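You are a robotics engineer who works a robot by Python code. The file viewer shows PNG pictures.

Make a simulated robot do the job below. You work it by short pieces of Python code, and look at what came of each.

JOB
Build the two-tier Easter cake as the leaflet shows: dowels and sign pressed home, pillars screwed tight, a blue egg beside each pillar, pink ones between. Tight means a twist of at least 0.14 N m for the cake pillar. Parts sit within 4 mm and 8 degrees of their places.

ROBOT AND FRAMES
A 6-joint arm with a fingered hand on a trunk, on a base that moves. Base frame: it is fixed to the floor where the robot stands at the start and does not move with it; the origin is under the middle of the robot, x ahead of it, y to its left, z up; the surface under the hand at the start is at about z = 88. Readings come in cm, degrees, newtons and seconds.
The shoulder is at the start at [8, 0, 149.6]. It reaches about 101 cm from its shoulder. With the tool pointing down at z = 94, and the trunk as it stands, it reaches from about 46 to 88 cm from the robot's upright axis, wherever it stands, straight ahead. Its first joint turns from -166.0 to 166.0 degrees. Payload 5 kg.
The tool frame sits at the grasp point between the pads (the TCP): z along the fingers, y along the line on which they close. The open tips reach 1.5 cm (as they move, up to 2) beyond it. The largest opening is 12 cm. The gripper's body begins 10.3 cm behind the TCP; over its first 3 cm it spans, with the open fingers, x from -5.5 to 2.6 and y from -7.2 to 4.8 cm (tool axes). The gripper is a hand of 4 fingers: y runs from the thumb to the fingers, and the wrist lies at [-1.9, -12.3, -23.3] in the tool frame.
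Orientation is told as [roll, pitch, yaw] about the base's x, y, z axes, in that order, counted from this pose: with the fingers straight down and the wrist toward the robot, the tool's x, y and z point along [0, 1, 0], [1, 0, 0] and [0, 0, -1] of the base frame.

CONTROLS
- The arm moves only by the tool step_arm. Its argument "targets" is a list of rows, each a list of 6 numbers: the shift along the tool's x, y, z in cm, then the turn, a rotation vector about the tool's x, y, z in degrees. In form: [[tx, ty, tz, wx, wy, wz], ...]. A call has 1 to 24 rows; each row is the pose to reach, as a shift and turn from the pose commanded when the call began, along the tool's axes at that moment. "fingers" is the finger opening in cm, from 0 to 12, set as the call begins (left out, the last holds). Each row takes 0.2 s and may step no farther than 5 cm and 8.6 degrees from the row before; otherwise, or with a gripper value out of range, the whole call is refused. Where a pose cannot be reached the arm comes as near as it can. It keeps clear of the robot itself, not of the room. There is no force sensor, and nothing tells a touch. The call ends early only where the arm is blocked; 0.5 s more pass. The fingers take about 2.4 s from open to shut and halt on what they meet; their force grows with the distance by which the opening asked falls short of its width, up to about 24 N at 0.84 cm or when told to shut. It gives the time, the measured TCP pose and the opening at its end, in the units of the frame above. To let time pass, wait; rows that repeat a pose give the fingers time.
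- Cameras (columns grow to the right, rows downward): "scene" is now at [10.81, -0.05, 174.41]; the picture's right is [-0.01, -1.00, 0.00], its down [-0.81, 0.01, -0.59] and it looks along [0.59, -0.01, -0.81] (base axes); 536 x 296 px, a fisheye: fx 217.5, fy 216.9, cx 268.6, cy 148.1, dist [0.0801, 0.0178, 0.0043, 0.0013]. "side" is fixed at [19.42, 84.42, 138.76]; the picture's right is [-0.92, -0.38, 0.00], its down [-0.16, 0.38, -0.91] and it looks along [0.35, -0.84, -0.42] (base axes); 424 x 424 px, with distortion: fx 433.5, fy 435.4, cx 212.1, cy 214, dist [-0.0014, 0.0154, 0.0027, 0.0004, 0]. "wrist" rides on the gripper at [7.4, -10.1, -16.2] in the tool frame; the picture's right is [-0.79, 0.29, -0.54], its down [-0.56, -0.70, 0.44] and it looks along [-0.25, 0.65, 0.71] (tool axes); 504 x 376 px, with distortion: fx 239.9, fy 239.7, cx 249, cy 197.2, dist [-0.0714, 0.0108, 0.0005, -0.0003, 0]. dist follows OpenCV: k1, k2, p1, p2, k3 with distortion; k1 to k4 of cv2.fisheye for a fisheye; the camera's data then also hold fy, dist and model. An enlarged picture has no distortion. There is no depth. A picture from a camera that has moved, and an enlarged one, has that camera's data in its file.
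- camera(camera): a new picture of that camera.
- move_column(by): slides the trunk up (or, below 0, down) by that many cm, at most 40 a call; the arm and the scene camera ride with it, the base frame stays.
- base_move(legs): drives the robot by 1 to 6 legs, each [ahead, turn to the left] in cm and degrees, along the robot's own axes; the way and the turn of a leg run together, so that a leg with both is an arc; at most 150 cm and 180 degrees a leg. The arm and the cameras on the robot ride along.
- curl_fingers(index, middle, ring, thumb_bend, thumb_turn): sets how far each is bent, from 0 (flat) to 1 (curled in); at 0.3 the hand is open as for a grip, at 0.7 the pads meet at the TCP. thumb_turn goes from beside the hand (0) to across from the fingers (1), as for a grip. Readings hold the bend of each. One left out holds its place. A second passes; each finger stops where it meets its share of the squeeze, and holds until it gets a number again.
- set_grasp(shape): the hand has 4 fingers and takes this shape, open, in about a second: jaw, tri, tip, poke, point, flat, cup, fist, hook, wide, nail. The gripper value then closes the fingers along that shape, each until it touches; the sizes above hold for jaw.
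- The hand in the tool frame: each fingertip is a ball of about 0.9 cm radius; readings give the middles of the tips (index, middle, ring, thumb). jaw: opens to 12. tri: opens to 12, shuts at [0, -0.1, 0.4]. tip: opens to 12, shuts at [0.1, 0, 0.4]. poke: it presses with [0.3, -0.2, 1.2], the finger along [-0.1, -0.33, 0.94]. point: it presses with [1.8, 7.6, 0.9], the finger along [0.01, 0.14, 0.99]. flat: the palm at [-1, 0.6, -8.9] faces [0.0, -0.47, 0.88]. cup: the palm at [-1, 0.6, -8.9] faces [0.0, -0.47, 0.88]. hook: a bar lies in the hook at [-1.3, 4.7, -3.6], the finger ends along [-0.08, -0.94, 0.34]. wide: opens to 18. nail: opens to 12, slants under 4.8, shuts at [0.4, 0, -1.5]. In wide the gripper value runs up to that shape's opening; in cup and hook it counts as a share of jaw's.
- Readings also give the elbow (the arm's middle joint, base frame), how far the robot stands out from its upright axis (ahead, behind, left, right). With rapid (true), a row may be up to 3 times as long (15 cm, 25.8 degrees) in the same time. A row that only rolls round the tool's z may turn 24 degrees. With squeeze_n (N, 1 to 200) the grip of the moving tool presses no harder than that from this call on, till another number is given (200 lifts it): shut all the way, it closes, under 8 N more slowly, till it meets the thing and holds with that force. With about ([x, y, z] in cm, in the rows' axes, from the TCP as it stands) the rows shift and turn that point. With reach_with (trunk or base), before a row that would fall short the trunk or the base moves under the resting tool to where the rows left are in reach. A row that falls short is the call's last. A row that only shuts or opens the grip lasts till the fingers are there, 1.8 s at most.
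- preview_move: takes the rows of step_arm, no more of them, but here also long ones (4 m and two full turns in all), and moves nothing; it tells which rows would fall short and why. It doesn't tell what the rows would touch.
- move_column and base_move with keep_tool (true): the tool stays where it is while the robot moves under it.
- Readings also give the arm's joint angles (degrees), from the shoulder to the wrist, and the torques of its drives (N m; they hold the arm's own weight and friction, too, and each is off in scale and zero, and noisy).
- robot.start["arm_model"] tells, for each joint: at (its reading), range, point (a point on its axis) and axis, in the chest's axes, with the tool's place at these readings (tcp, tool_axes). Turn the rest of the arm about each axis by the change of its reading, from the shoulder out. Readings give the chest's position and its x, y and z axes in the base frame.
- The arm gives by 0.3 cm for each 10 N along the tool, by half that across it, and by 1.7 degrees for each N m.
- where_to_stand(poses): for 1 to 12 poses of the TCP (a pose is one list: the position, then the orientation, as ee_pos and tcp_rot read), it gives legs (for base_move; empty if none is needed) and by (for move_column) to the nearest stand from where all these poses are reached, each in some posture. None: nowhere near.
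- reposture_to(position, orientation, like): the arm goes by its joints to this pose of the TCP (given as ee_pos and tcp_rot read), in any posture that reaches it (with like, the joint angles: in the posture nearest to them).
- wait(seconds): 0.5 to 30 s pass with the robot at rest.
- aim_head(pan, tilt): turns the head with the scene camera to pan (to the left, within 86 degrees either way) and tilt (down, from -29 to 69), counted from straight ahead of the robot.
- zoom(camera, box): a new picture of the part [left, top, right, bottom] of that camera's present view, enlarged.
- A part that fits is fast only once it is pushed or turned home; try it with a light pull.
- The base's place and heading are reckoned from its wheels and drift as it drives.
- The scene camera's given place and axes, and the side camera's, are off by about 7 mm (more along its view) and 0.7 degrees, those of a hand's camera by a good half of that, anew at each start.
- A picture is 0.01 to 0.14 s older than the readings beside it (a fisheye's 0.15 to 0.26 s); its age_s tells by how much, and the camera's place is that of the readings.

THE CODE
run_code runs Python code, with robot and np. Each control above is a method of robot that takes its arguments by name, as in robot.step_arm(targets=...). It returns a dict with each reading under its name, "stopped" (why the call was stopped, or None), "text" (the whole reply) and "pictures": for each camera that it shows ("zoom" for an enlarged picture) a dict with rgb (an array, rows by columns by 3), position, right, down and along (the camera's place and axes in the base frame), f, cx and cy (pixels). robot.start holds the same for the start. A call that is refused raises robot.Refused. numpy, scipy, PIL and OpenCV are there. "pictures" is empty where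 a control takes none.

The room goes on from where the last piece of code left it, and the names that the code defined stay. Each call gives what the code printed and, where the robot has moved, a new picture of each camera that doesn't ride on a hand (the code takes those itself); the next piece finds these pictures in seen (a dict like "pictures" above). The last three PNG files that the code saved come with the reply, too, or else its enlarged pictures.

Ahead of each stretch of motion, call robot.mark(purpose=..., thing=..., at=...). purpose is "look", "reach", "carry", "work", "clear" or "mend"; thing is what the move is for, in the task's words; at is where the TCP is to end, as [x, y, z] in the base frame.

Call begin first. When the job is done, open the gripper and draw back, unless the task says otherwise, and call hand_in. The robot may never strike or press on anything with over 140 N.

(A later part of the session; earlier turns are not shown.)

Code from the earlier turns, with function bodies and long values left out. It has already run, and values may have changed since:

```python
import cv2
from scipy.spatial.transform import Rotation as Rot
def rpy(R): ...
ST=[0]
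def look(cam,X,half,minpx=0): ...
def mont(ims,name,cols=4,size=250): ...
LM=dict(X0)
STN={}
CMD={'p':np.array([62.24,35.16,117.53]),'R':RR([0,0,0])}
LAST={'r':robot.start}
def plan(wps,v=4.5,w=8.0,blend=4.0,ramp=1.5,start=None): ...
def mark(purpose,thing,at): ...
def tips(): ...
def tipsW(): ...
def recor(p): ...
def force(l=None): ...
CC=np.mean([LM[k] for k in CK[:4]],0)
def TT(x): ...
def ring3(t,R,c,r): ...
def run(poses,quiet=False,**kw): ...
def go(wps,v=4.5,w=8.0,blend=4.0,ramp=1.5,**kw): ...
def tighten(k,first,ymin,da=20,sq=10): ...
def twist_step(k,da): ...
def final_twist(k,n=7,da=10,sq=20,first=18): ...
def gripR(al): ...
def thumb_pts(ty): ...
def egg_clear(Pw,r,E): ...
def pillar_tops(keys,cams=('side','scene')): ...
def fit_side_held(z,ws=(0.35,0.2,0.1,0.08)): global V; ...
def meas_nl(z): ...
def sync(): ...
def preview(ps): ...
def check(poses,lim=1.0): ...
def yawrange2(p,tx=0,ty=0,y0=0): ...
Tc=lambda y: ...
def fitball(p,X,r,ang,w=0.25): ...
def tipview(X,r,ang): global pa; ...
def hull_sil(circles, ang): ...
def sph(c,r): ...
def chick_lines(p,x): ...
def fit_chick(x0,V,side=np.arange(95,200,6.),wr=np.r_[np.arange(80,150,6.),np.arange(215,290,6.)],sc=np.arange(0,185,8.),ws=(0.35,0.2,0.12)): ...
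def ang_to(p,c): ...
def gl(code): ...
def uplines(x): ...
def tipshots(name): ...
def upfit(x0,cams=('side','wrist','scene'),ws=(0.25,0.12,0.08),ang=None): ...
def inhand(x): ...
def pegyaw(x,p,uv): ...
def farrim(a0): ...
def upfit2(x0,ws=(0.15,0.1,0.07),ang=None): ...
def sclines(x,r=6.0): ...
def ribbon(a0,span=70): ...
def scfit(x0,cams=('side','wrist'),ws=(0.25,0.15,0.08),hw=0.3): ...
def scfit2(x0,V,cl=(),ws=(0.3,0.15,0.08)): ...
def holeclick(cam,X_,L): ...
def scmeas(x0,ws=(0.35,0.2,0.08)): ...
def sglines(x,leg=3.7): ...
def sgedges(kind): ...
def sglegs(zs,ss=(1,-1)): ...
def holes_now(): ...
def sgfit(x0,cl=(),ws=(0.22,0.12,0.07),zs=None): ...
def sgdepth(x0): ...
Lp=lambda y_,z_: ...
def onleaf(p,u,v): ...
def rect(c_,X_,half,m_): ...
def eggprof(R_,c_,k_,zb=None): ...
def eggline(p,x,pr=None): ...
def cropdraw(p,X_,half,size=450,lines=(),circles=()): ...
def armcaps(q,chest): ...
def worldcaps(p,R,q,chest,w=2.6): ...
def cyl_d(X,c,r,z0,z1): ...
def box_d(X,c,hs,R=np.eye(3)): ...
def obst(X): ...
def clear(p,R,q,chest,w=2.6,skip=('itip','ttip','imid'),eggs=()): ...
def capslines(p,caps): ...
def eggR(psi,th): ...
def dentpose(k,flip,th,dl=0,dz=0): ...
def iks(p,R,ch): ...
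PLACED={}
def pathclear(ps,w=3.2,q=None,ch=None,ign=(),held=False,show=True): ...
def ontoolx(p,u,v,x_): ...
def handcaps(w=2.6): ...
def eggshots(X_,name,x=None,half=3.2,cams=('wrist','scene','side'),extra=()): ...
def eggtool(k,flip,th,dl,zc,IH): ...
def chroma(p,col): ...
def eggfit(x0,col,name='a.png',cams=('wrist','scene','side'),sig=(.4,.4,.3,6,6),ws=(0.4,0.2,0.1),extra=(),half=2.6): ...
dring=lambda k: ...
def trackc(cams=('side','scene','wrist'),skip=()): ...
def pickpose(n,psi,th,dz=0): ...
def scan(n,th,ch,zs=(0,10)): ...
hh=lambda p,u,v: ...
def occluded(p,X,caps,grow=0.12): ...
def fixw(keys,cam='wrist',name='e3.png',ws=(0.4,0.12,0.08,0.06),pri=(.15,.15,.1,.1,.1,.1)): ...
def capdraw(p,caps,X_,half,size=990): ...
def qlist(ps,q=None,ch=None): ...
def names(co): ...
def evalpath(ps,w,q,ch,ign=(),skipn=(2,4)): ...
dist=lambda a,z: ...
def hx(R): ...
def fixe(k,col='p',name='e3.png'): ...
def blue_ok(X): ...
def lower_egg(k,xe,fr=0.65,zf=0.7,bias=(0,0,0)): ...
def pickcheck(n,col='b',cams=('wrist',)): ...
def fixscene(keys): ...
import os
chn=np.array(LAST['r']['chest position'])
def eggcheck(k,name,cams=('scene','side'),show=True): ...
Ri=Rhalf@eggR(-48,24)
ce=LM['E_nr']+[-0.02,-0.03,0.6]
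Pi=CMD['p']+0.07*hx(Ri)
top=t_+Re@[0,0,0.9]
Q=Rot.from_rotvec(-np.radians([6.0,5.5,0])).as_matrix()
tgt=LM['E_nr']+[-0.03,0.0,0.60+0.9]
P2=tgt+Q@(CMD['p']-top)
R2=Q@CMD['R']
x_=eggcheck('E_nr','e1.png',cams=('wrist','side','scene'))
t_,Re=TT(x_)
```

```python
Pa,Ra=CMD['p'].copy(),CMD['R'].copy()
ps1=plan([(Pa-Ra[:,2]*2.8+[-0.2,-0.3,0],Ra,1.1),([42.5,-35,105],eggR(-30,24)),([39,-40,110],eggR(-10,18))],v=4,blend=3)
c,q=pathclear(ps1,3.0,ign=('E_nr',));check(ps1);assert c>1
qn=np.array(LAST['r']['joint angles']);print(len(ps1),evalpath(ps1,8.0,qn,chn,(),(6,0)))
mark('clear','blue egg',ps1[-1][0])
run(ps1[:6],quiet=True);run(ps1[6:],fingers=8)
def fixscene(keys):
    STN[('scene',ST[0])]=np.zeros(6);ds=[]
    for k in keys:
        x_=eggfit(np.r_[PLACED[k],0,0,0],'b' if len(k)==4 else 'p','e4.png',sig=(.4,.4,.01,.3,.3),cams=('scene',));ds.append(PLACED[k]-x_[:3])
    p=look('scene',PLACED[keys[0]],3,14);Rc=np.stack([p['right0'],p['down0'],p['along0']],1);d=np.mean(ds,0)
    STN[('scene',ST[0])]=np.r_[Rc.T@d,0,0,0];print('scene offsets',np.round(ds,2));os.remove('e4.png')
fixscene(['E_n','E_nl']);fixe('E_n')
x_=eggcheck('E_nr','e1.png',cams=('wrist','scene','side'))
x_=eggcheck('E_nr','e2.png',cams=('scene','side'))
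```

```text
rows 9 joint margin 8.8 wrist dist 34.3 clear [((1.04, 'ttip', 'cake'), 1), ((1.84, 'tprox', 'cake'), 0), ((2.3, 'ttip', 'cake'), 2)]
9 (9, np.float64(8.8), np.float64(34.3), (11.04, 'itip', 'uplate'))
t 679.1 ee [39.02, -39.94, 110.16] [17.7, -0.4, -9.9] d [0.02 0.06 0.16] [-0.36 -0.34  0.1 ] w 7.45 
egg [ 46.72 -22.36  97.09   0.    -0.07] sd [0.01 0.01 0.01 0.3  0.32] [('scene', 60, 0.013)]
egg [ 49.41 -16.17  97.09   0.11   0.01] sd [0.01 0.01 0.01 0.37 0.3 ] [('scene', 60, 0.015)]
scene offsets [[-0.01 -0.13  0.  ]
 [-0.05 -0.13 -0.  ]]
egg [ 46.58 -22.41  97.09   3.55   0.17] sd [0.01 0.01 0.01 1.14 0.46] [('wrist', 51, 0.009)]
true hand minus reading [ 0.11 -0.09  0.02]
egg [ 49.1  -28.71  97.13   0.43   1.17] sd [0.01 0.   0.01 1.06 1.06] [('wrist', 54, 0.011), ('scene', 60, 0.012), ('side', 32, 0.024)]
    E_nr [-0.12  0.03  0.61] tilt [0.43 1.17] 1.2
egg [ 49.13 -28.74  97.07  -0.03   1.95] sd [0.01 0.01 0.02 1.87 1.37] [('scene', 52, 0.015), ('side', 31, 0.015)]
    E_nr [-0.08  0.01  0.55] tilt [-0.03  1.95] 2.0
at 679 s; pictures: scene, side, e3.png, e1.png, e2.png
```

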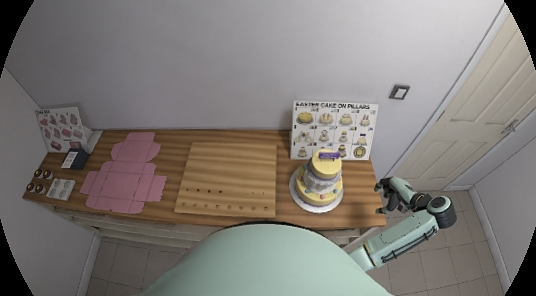

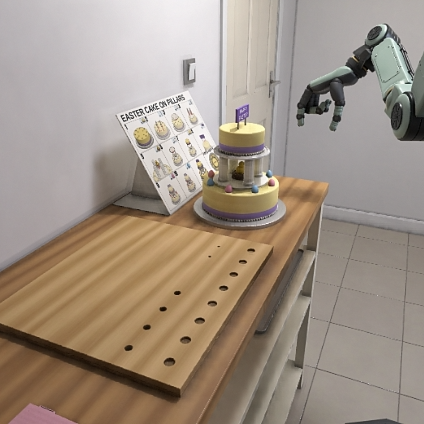

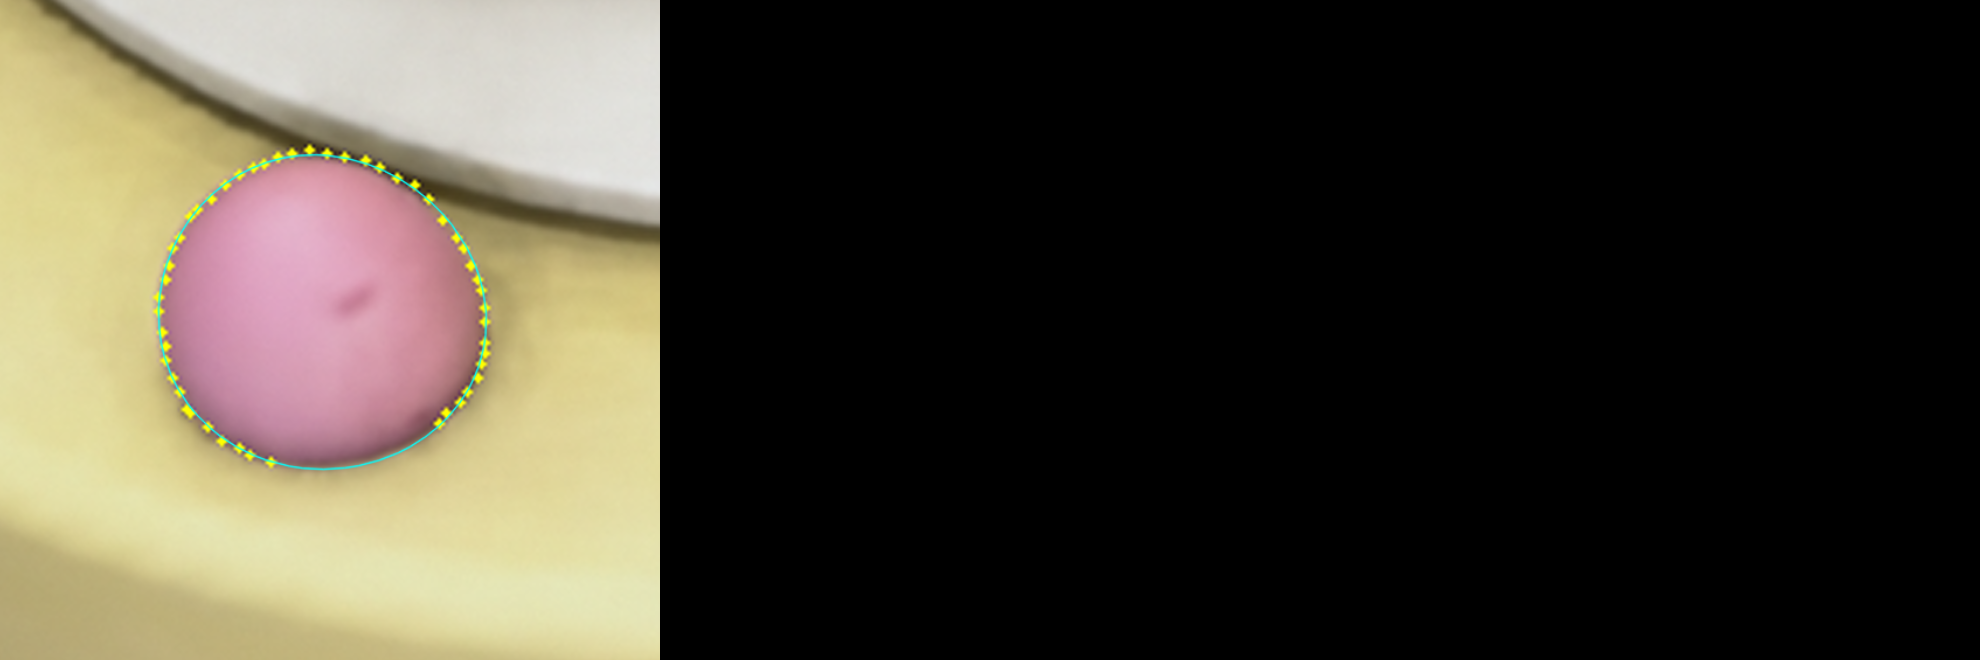

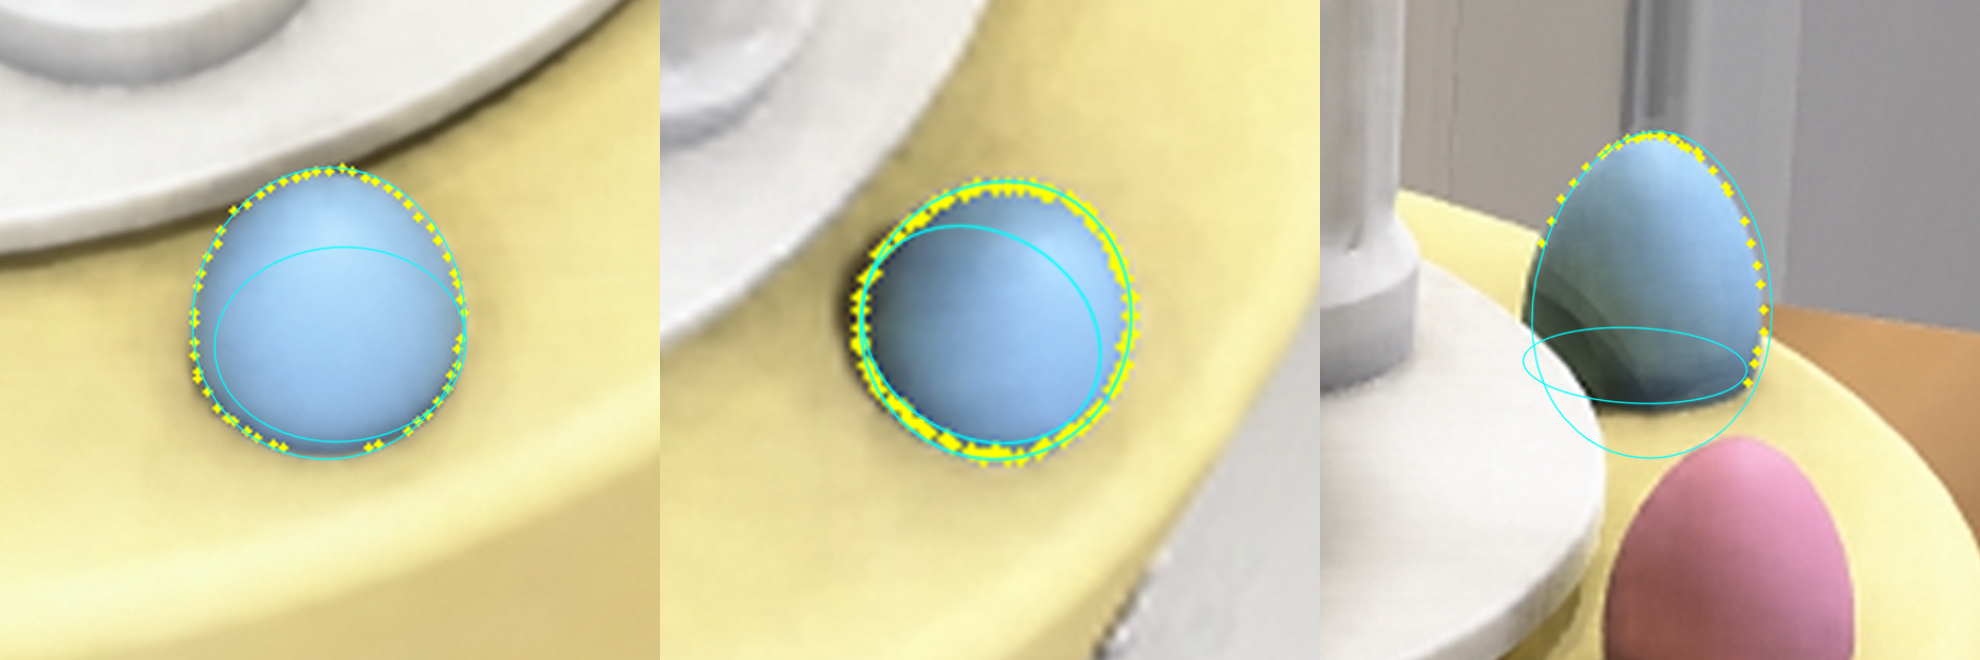

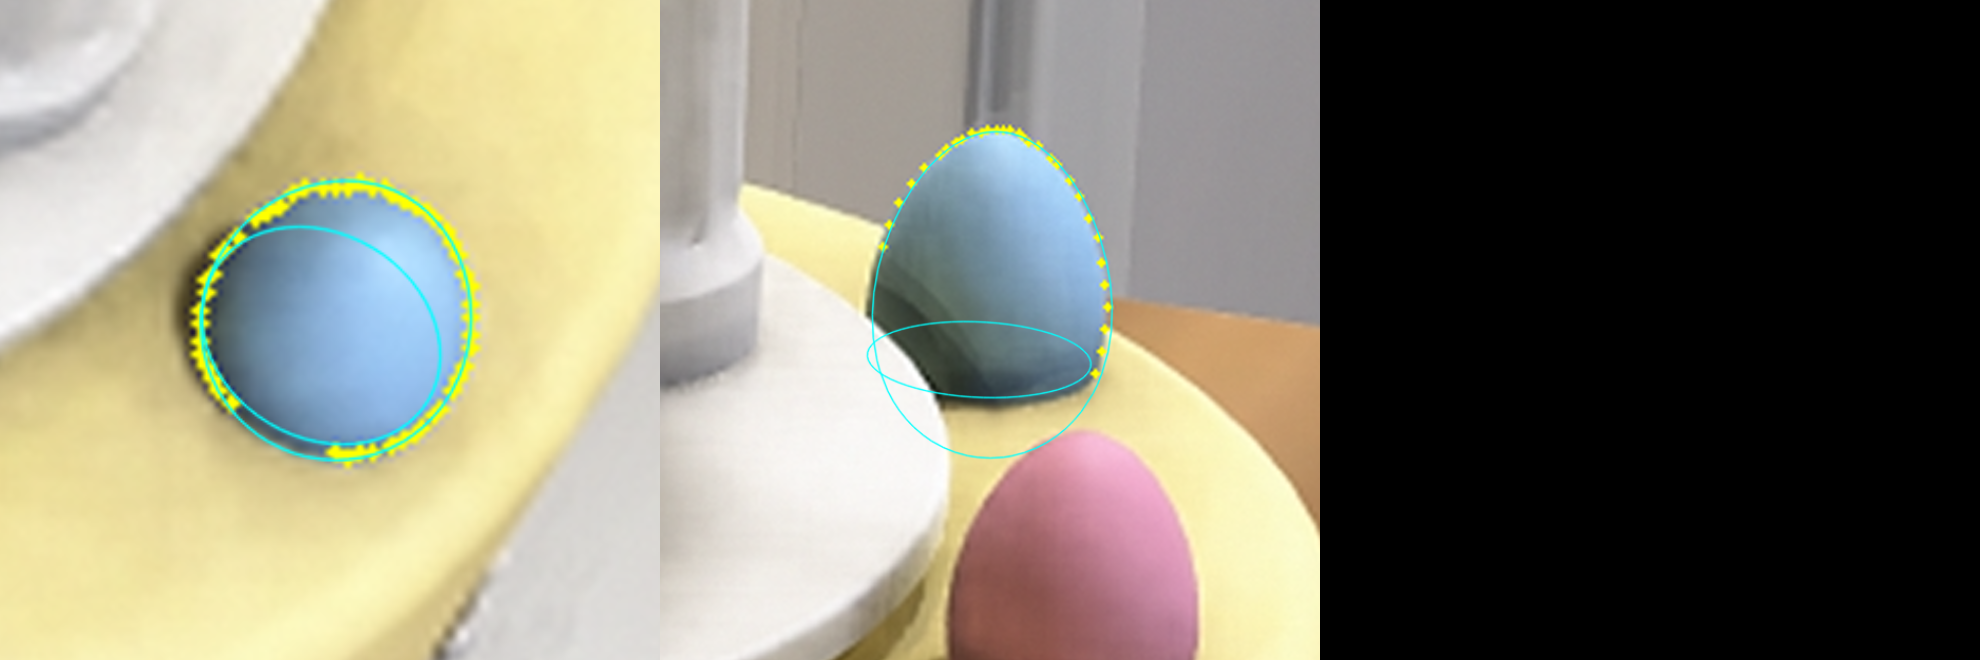

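```python
for k,cams in (('E_n',('wrist','scene','side')),('E_nl',('scene','side')),('E_l',('scene','side')),('E_fl',('scene','side')),('E_f',('side',)),('E_r',('wrist','scene')),('E_fr',('wrist',))):
    eggcheck(k,'e4.png',cams=cams)
os.remove('e4.png')
X_=np.r_[CC[:2],103]
V_=[recor(look(c_,X_,17,12)) for c_ in ('side','scene','wrist')]
mont([cropdraw(p,X_,17,900) for p in V_[:2]],'f1.png',2,900)
mont([cropdraw(V_[2],X_,17,1000)],'f2.png',1,1000)
z=robot.zoom(camera='scene',box=[288,96,382,164])['pictures']['zoom']['rgb']
from PIL import Image
Image.fromarray(z).resize((z.shape[1]*2,z.shape[0]*2),Image.LANCZOS).save('f3.png')
```

```text
egg [ 46.71 -22.48  97.07   1.69   2.84] sd [0.01 0.   0.01 0.9  0.77] [('wrist', 48, 0.007), ('scene', 54, 0.011), ('side', 36, 0.009)]
    E_n [-0.    0.    0.55] tilt [1.69 2.84] 3.3
egg [ 49.41 -16.31  97.02   4.19   2.88] sd [0.01 0.01 0.02 1.69 1.15] [('scene', 51, 0.009), ('side', 36, 0.007)]
    E_nl [ 0.05 -0.02  0.5 ] tilt [4.19 2.88] 5.1
egg [ 55.7  -13.85  97.01  -0.73   1.41] sd [0.01 0.01 0.02 1.76 1.22] [('scene', 48, 0.012), ('side', 35, 0.013)]
    E_l [ 0.1  -0.05  0.49] tilt [-0.73  1.41] 1.6
egg [ 61.95 -16.53  97.06   4.1    1.41] sd [0.01 0.01 0.01 1.93 1.18] [('scene', 26, 0.009), ('side', 37, 0.003)]
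    E_fl [ 0.14 -0.09  0.54] tilt [4.1  1.41] 4.3
egg [ 64.27 -22.7   97.1   -0.44  -0.39] sd [0.04 0.08 0.03 4.73 2.74] [('side', 33, 0.003)]
    E_f [-0.04 -0.02  0.58] tilt [-0.44 -0.39] 0.6
egg [ 55.25 -31.45  97.1    1.34  -2.32] sd [0.02 0.01 0.02 1.03 1.39] [('wrist', 46, 0.008), ('scene', 23, 0.008)]
    E_r [-0.17 -0.06  0.58] tilt [ 1.34 -2.32] 2.7
egg [ 61.53 -29.01  97.08   1.     2.79] sd [0.05 0.01 0.05 1.13 2.66] [('wrist', 43, 0.008)]
    E_fr [-0.13 -0.12  0.57] tilt [1.   2.79] 3.0
at 679 s; pictures: f1.png, f2.png, f3.png
```

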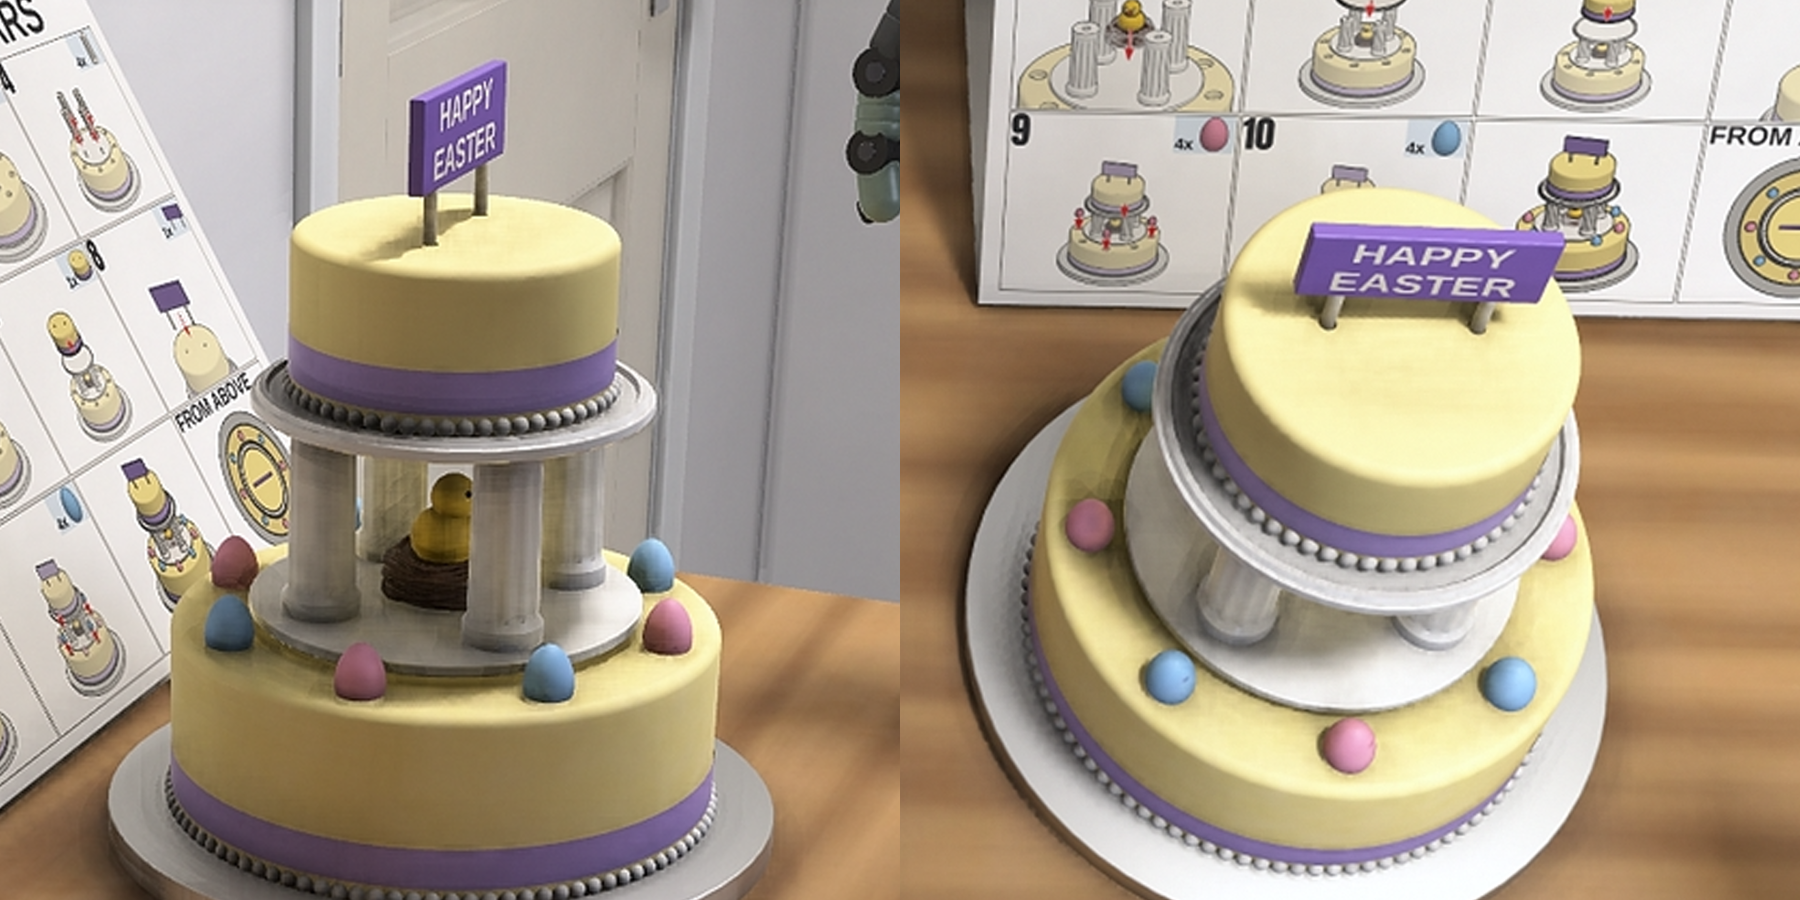

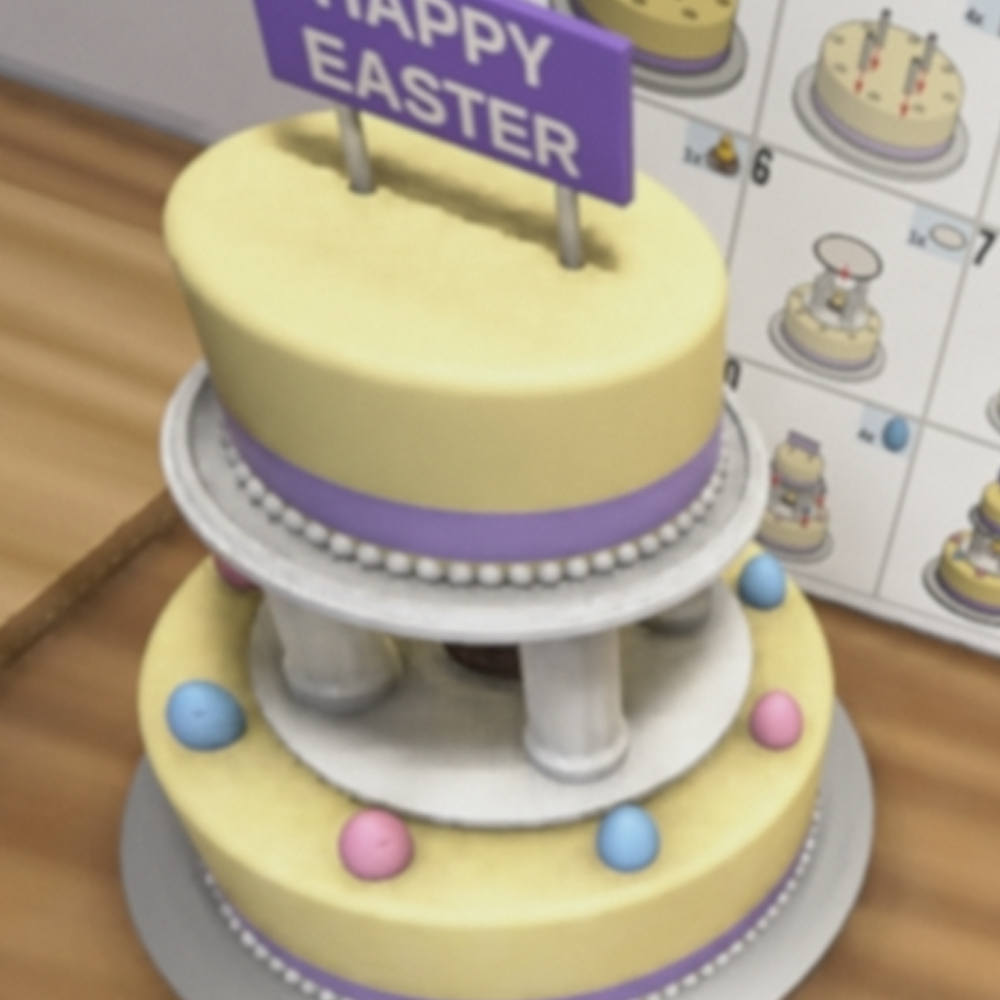

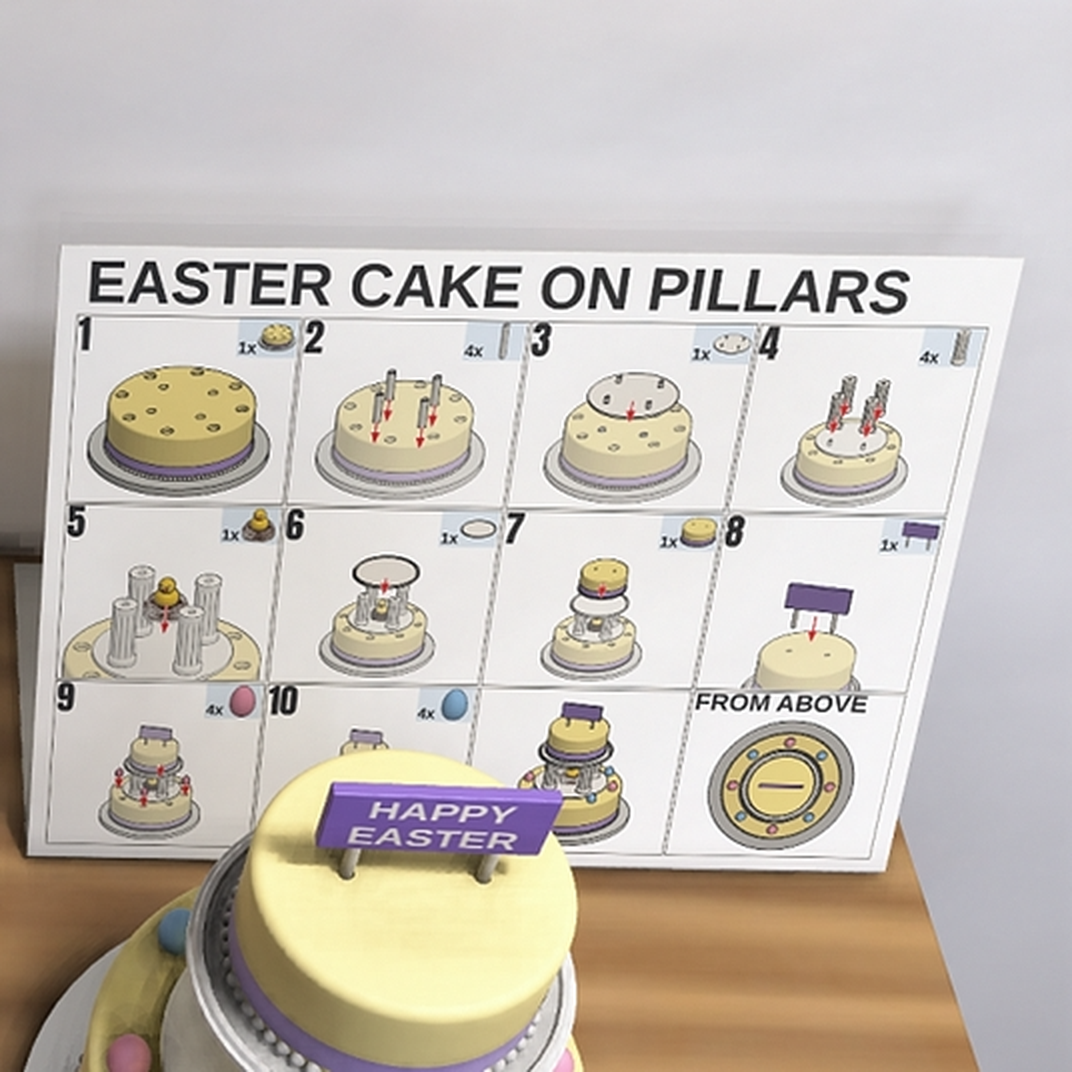

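```python
import io,contextlib
for k,cams in (('E_n',('wrist','scene','side')),('E_nl',('wrist','scene','side')),('E_l',('scene','side')),('E_fl',('scene','side')),('E_nr',('wrist','scene','side'))):
    o=[]
    for c_ in cams:
        with contextlib.redirect_stdout(io.StringIO()):
            x_=eggfit(np.r_[LM[k]+[0,0,0.58],0,0,0],'b' if len(k)==4 else 'p','e4.png',sig=(.3,.3,.1,8,8),cams=(c_,))
        o.append((c_,x_[3:5].round(1).tolist()))
    print(k,o)
os.remove('e4.png')
I3=np.eye(3)
L_=[ring3(np.r_[CC[:2],z],I3,[0,0,0],r) for z,r in ((97.35,7.5),(105.55,7.5),(111.0,6.0),(96.2,10.5))]
V_=[recor(look(c_,X_,12,12)) for c_ in ('side','scene')]
mont([cropdraw(p,X_,12,990,L_) for p in V_],'f1.png',2,990)
mont([cv2.resize(robot.start['pictures']['scene']['rgb'],None,fx=1.8,fy=1.8),cv2.resize(robot.camera(camera='scene')['pictures']['scene']['rgb'],None,fx=1.8,fy=1.8)],'f2.png',2,965)
```

```text
E_n [('wrist', [2.6, 3.2]), ('scene', [-0.2, -2.2]), ('side', [3.8, 1.0])]
E_nl [('wrist', [-0.6, 1.0]), ('scene', [4.2, 0.6]), ('side', [0.5, 0.6])]
E_l [('scene', [-2.1, -3.0]), ('side', [-2.7, -0.3])]
E_fl [('scene', [-1.2, 2.2]), ('side', [0.8, -0.3])]
E_nr [('wrist', [-0.3, 1.9]), ('scene', [-0.3, -1.9]), ('side', [2.2, 0.6])]
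at 679 s; pictures: f1.png, f2.png
```

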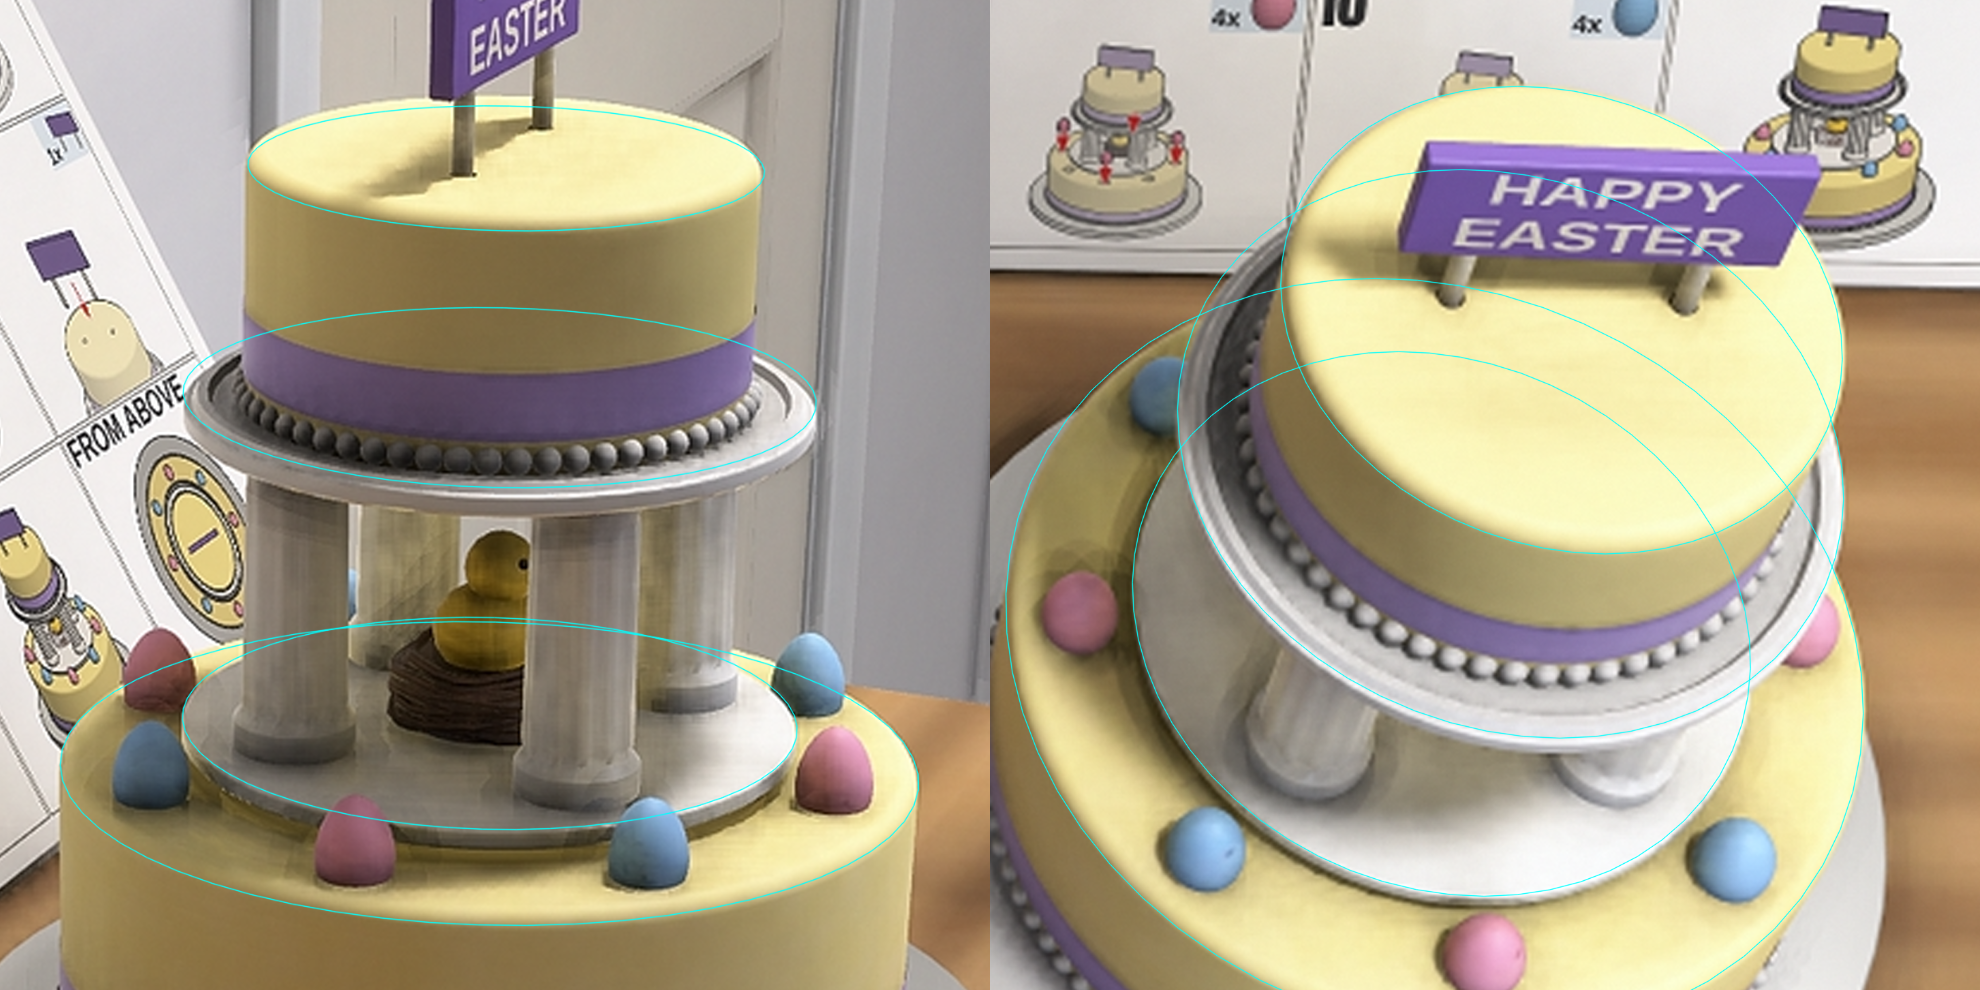

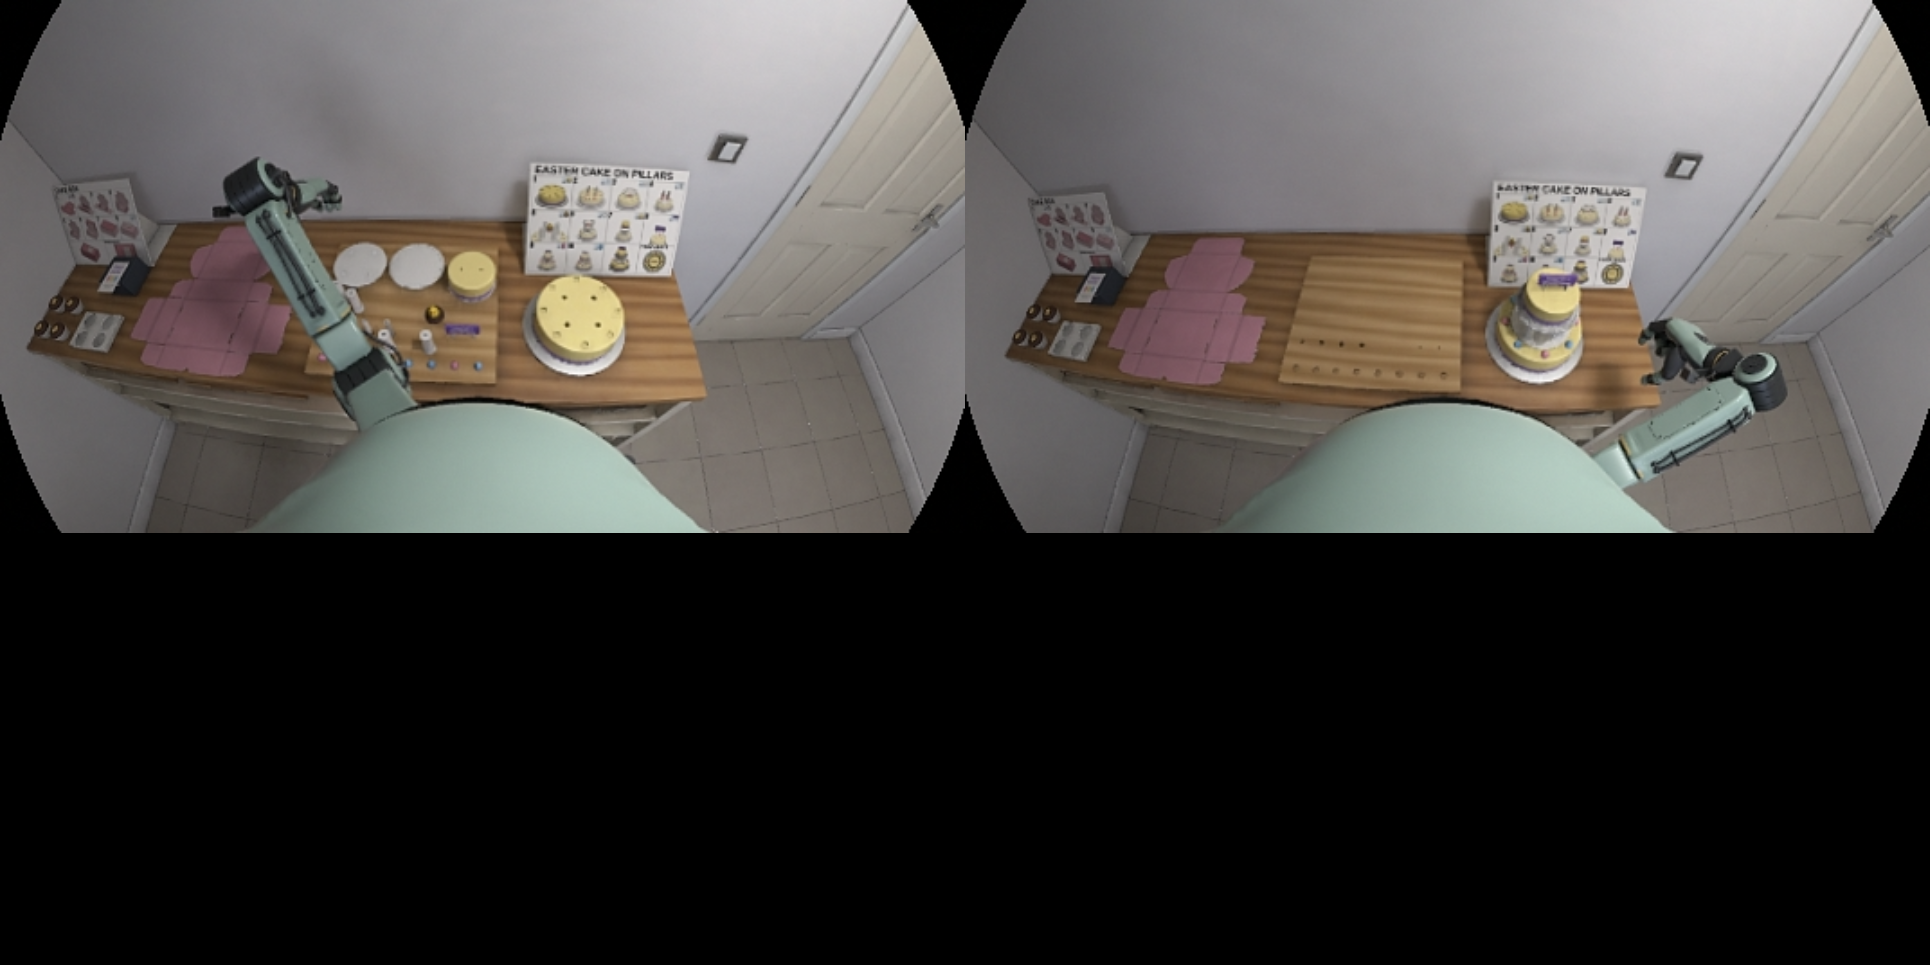

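Request:
hand_in()

```text
Handed in.
```

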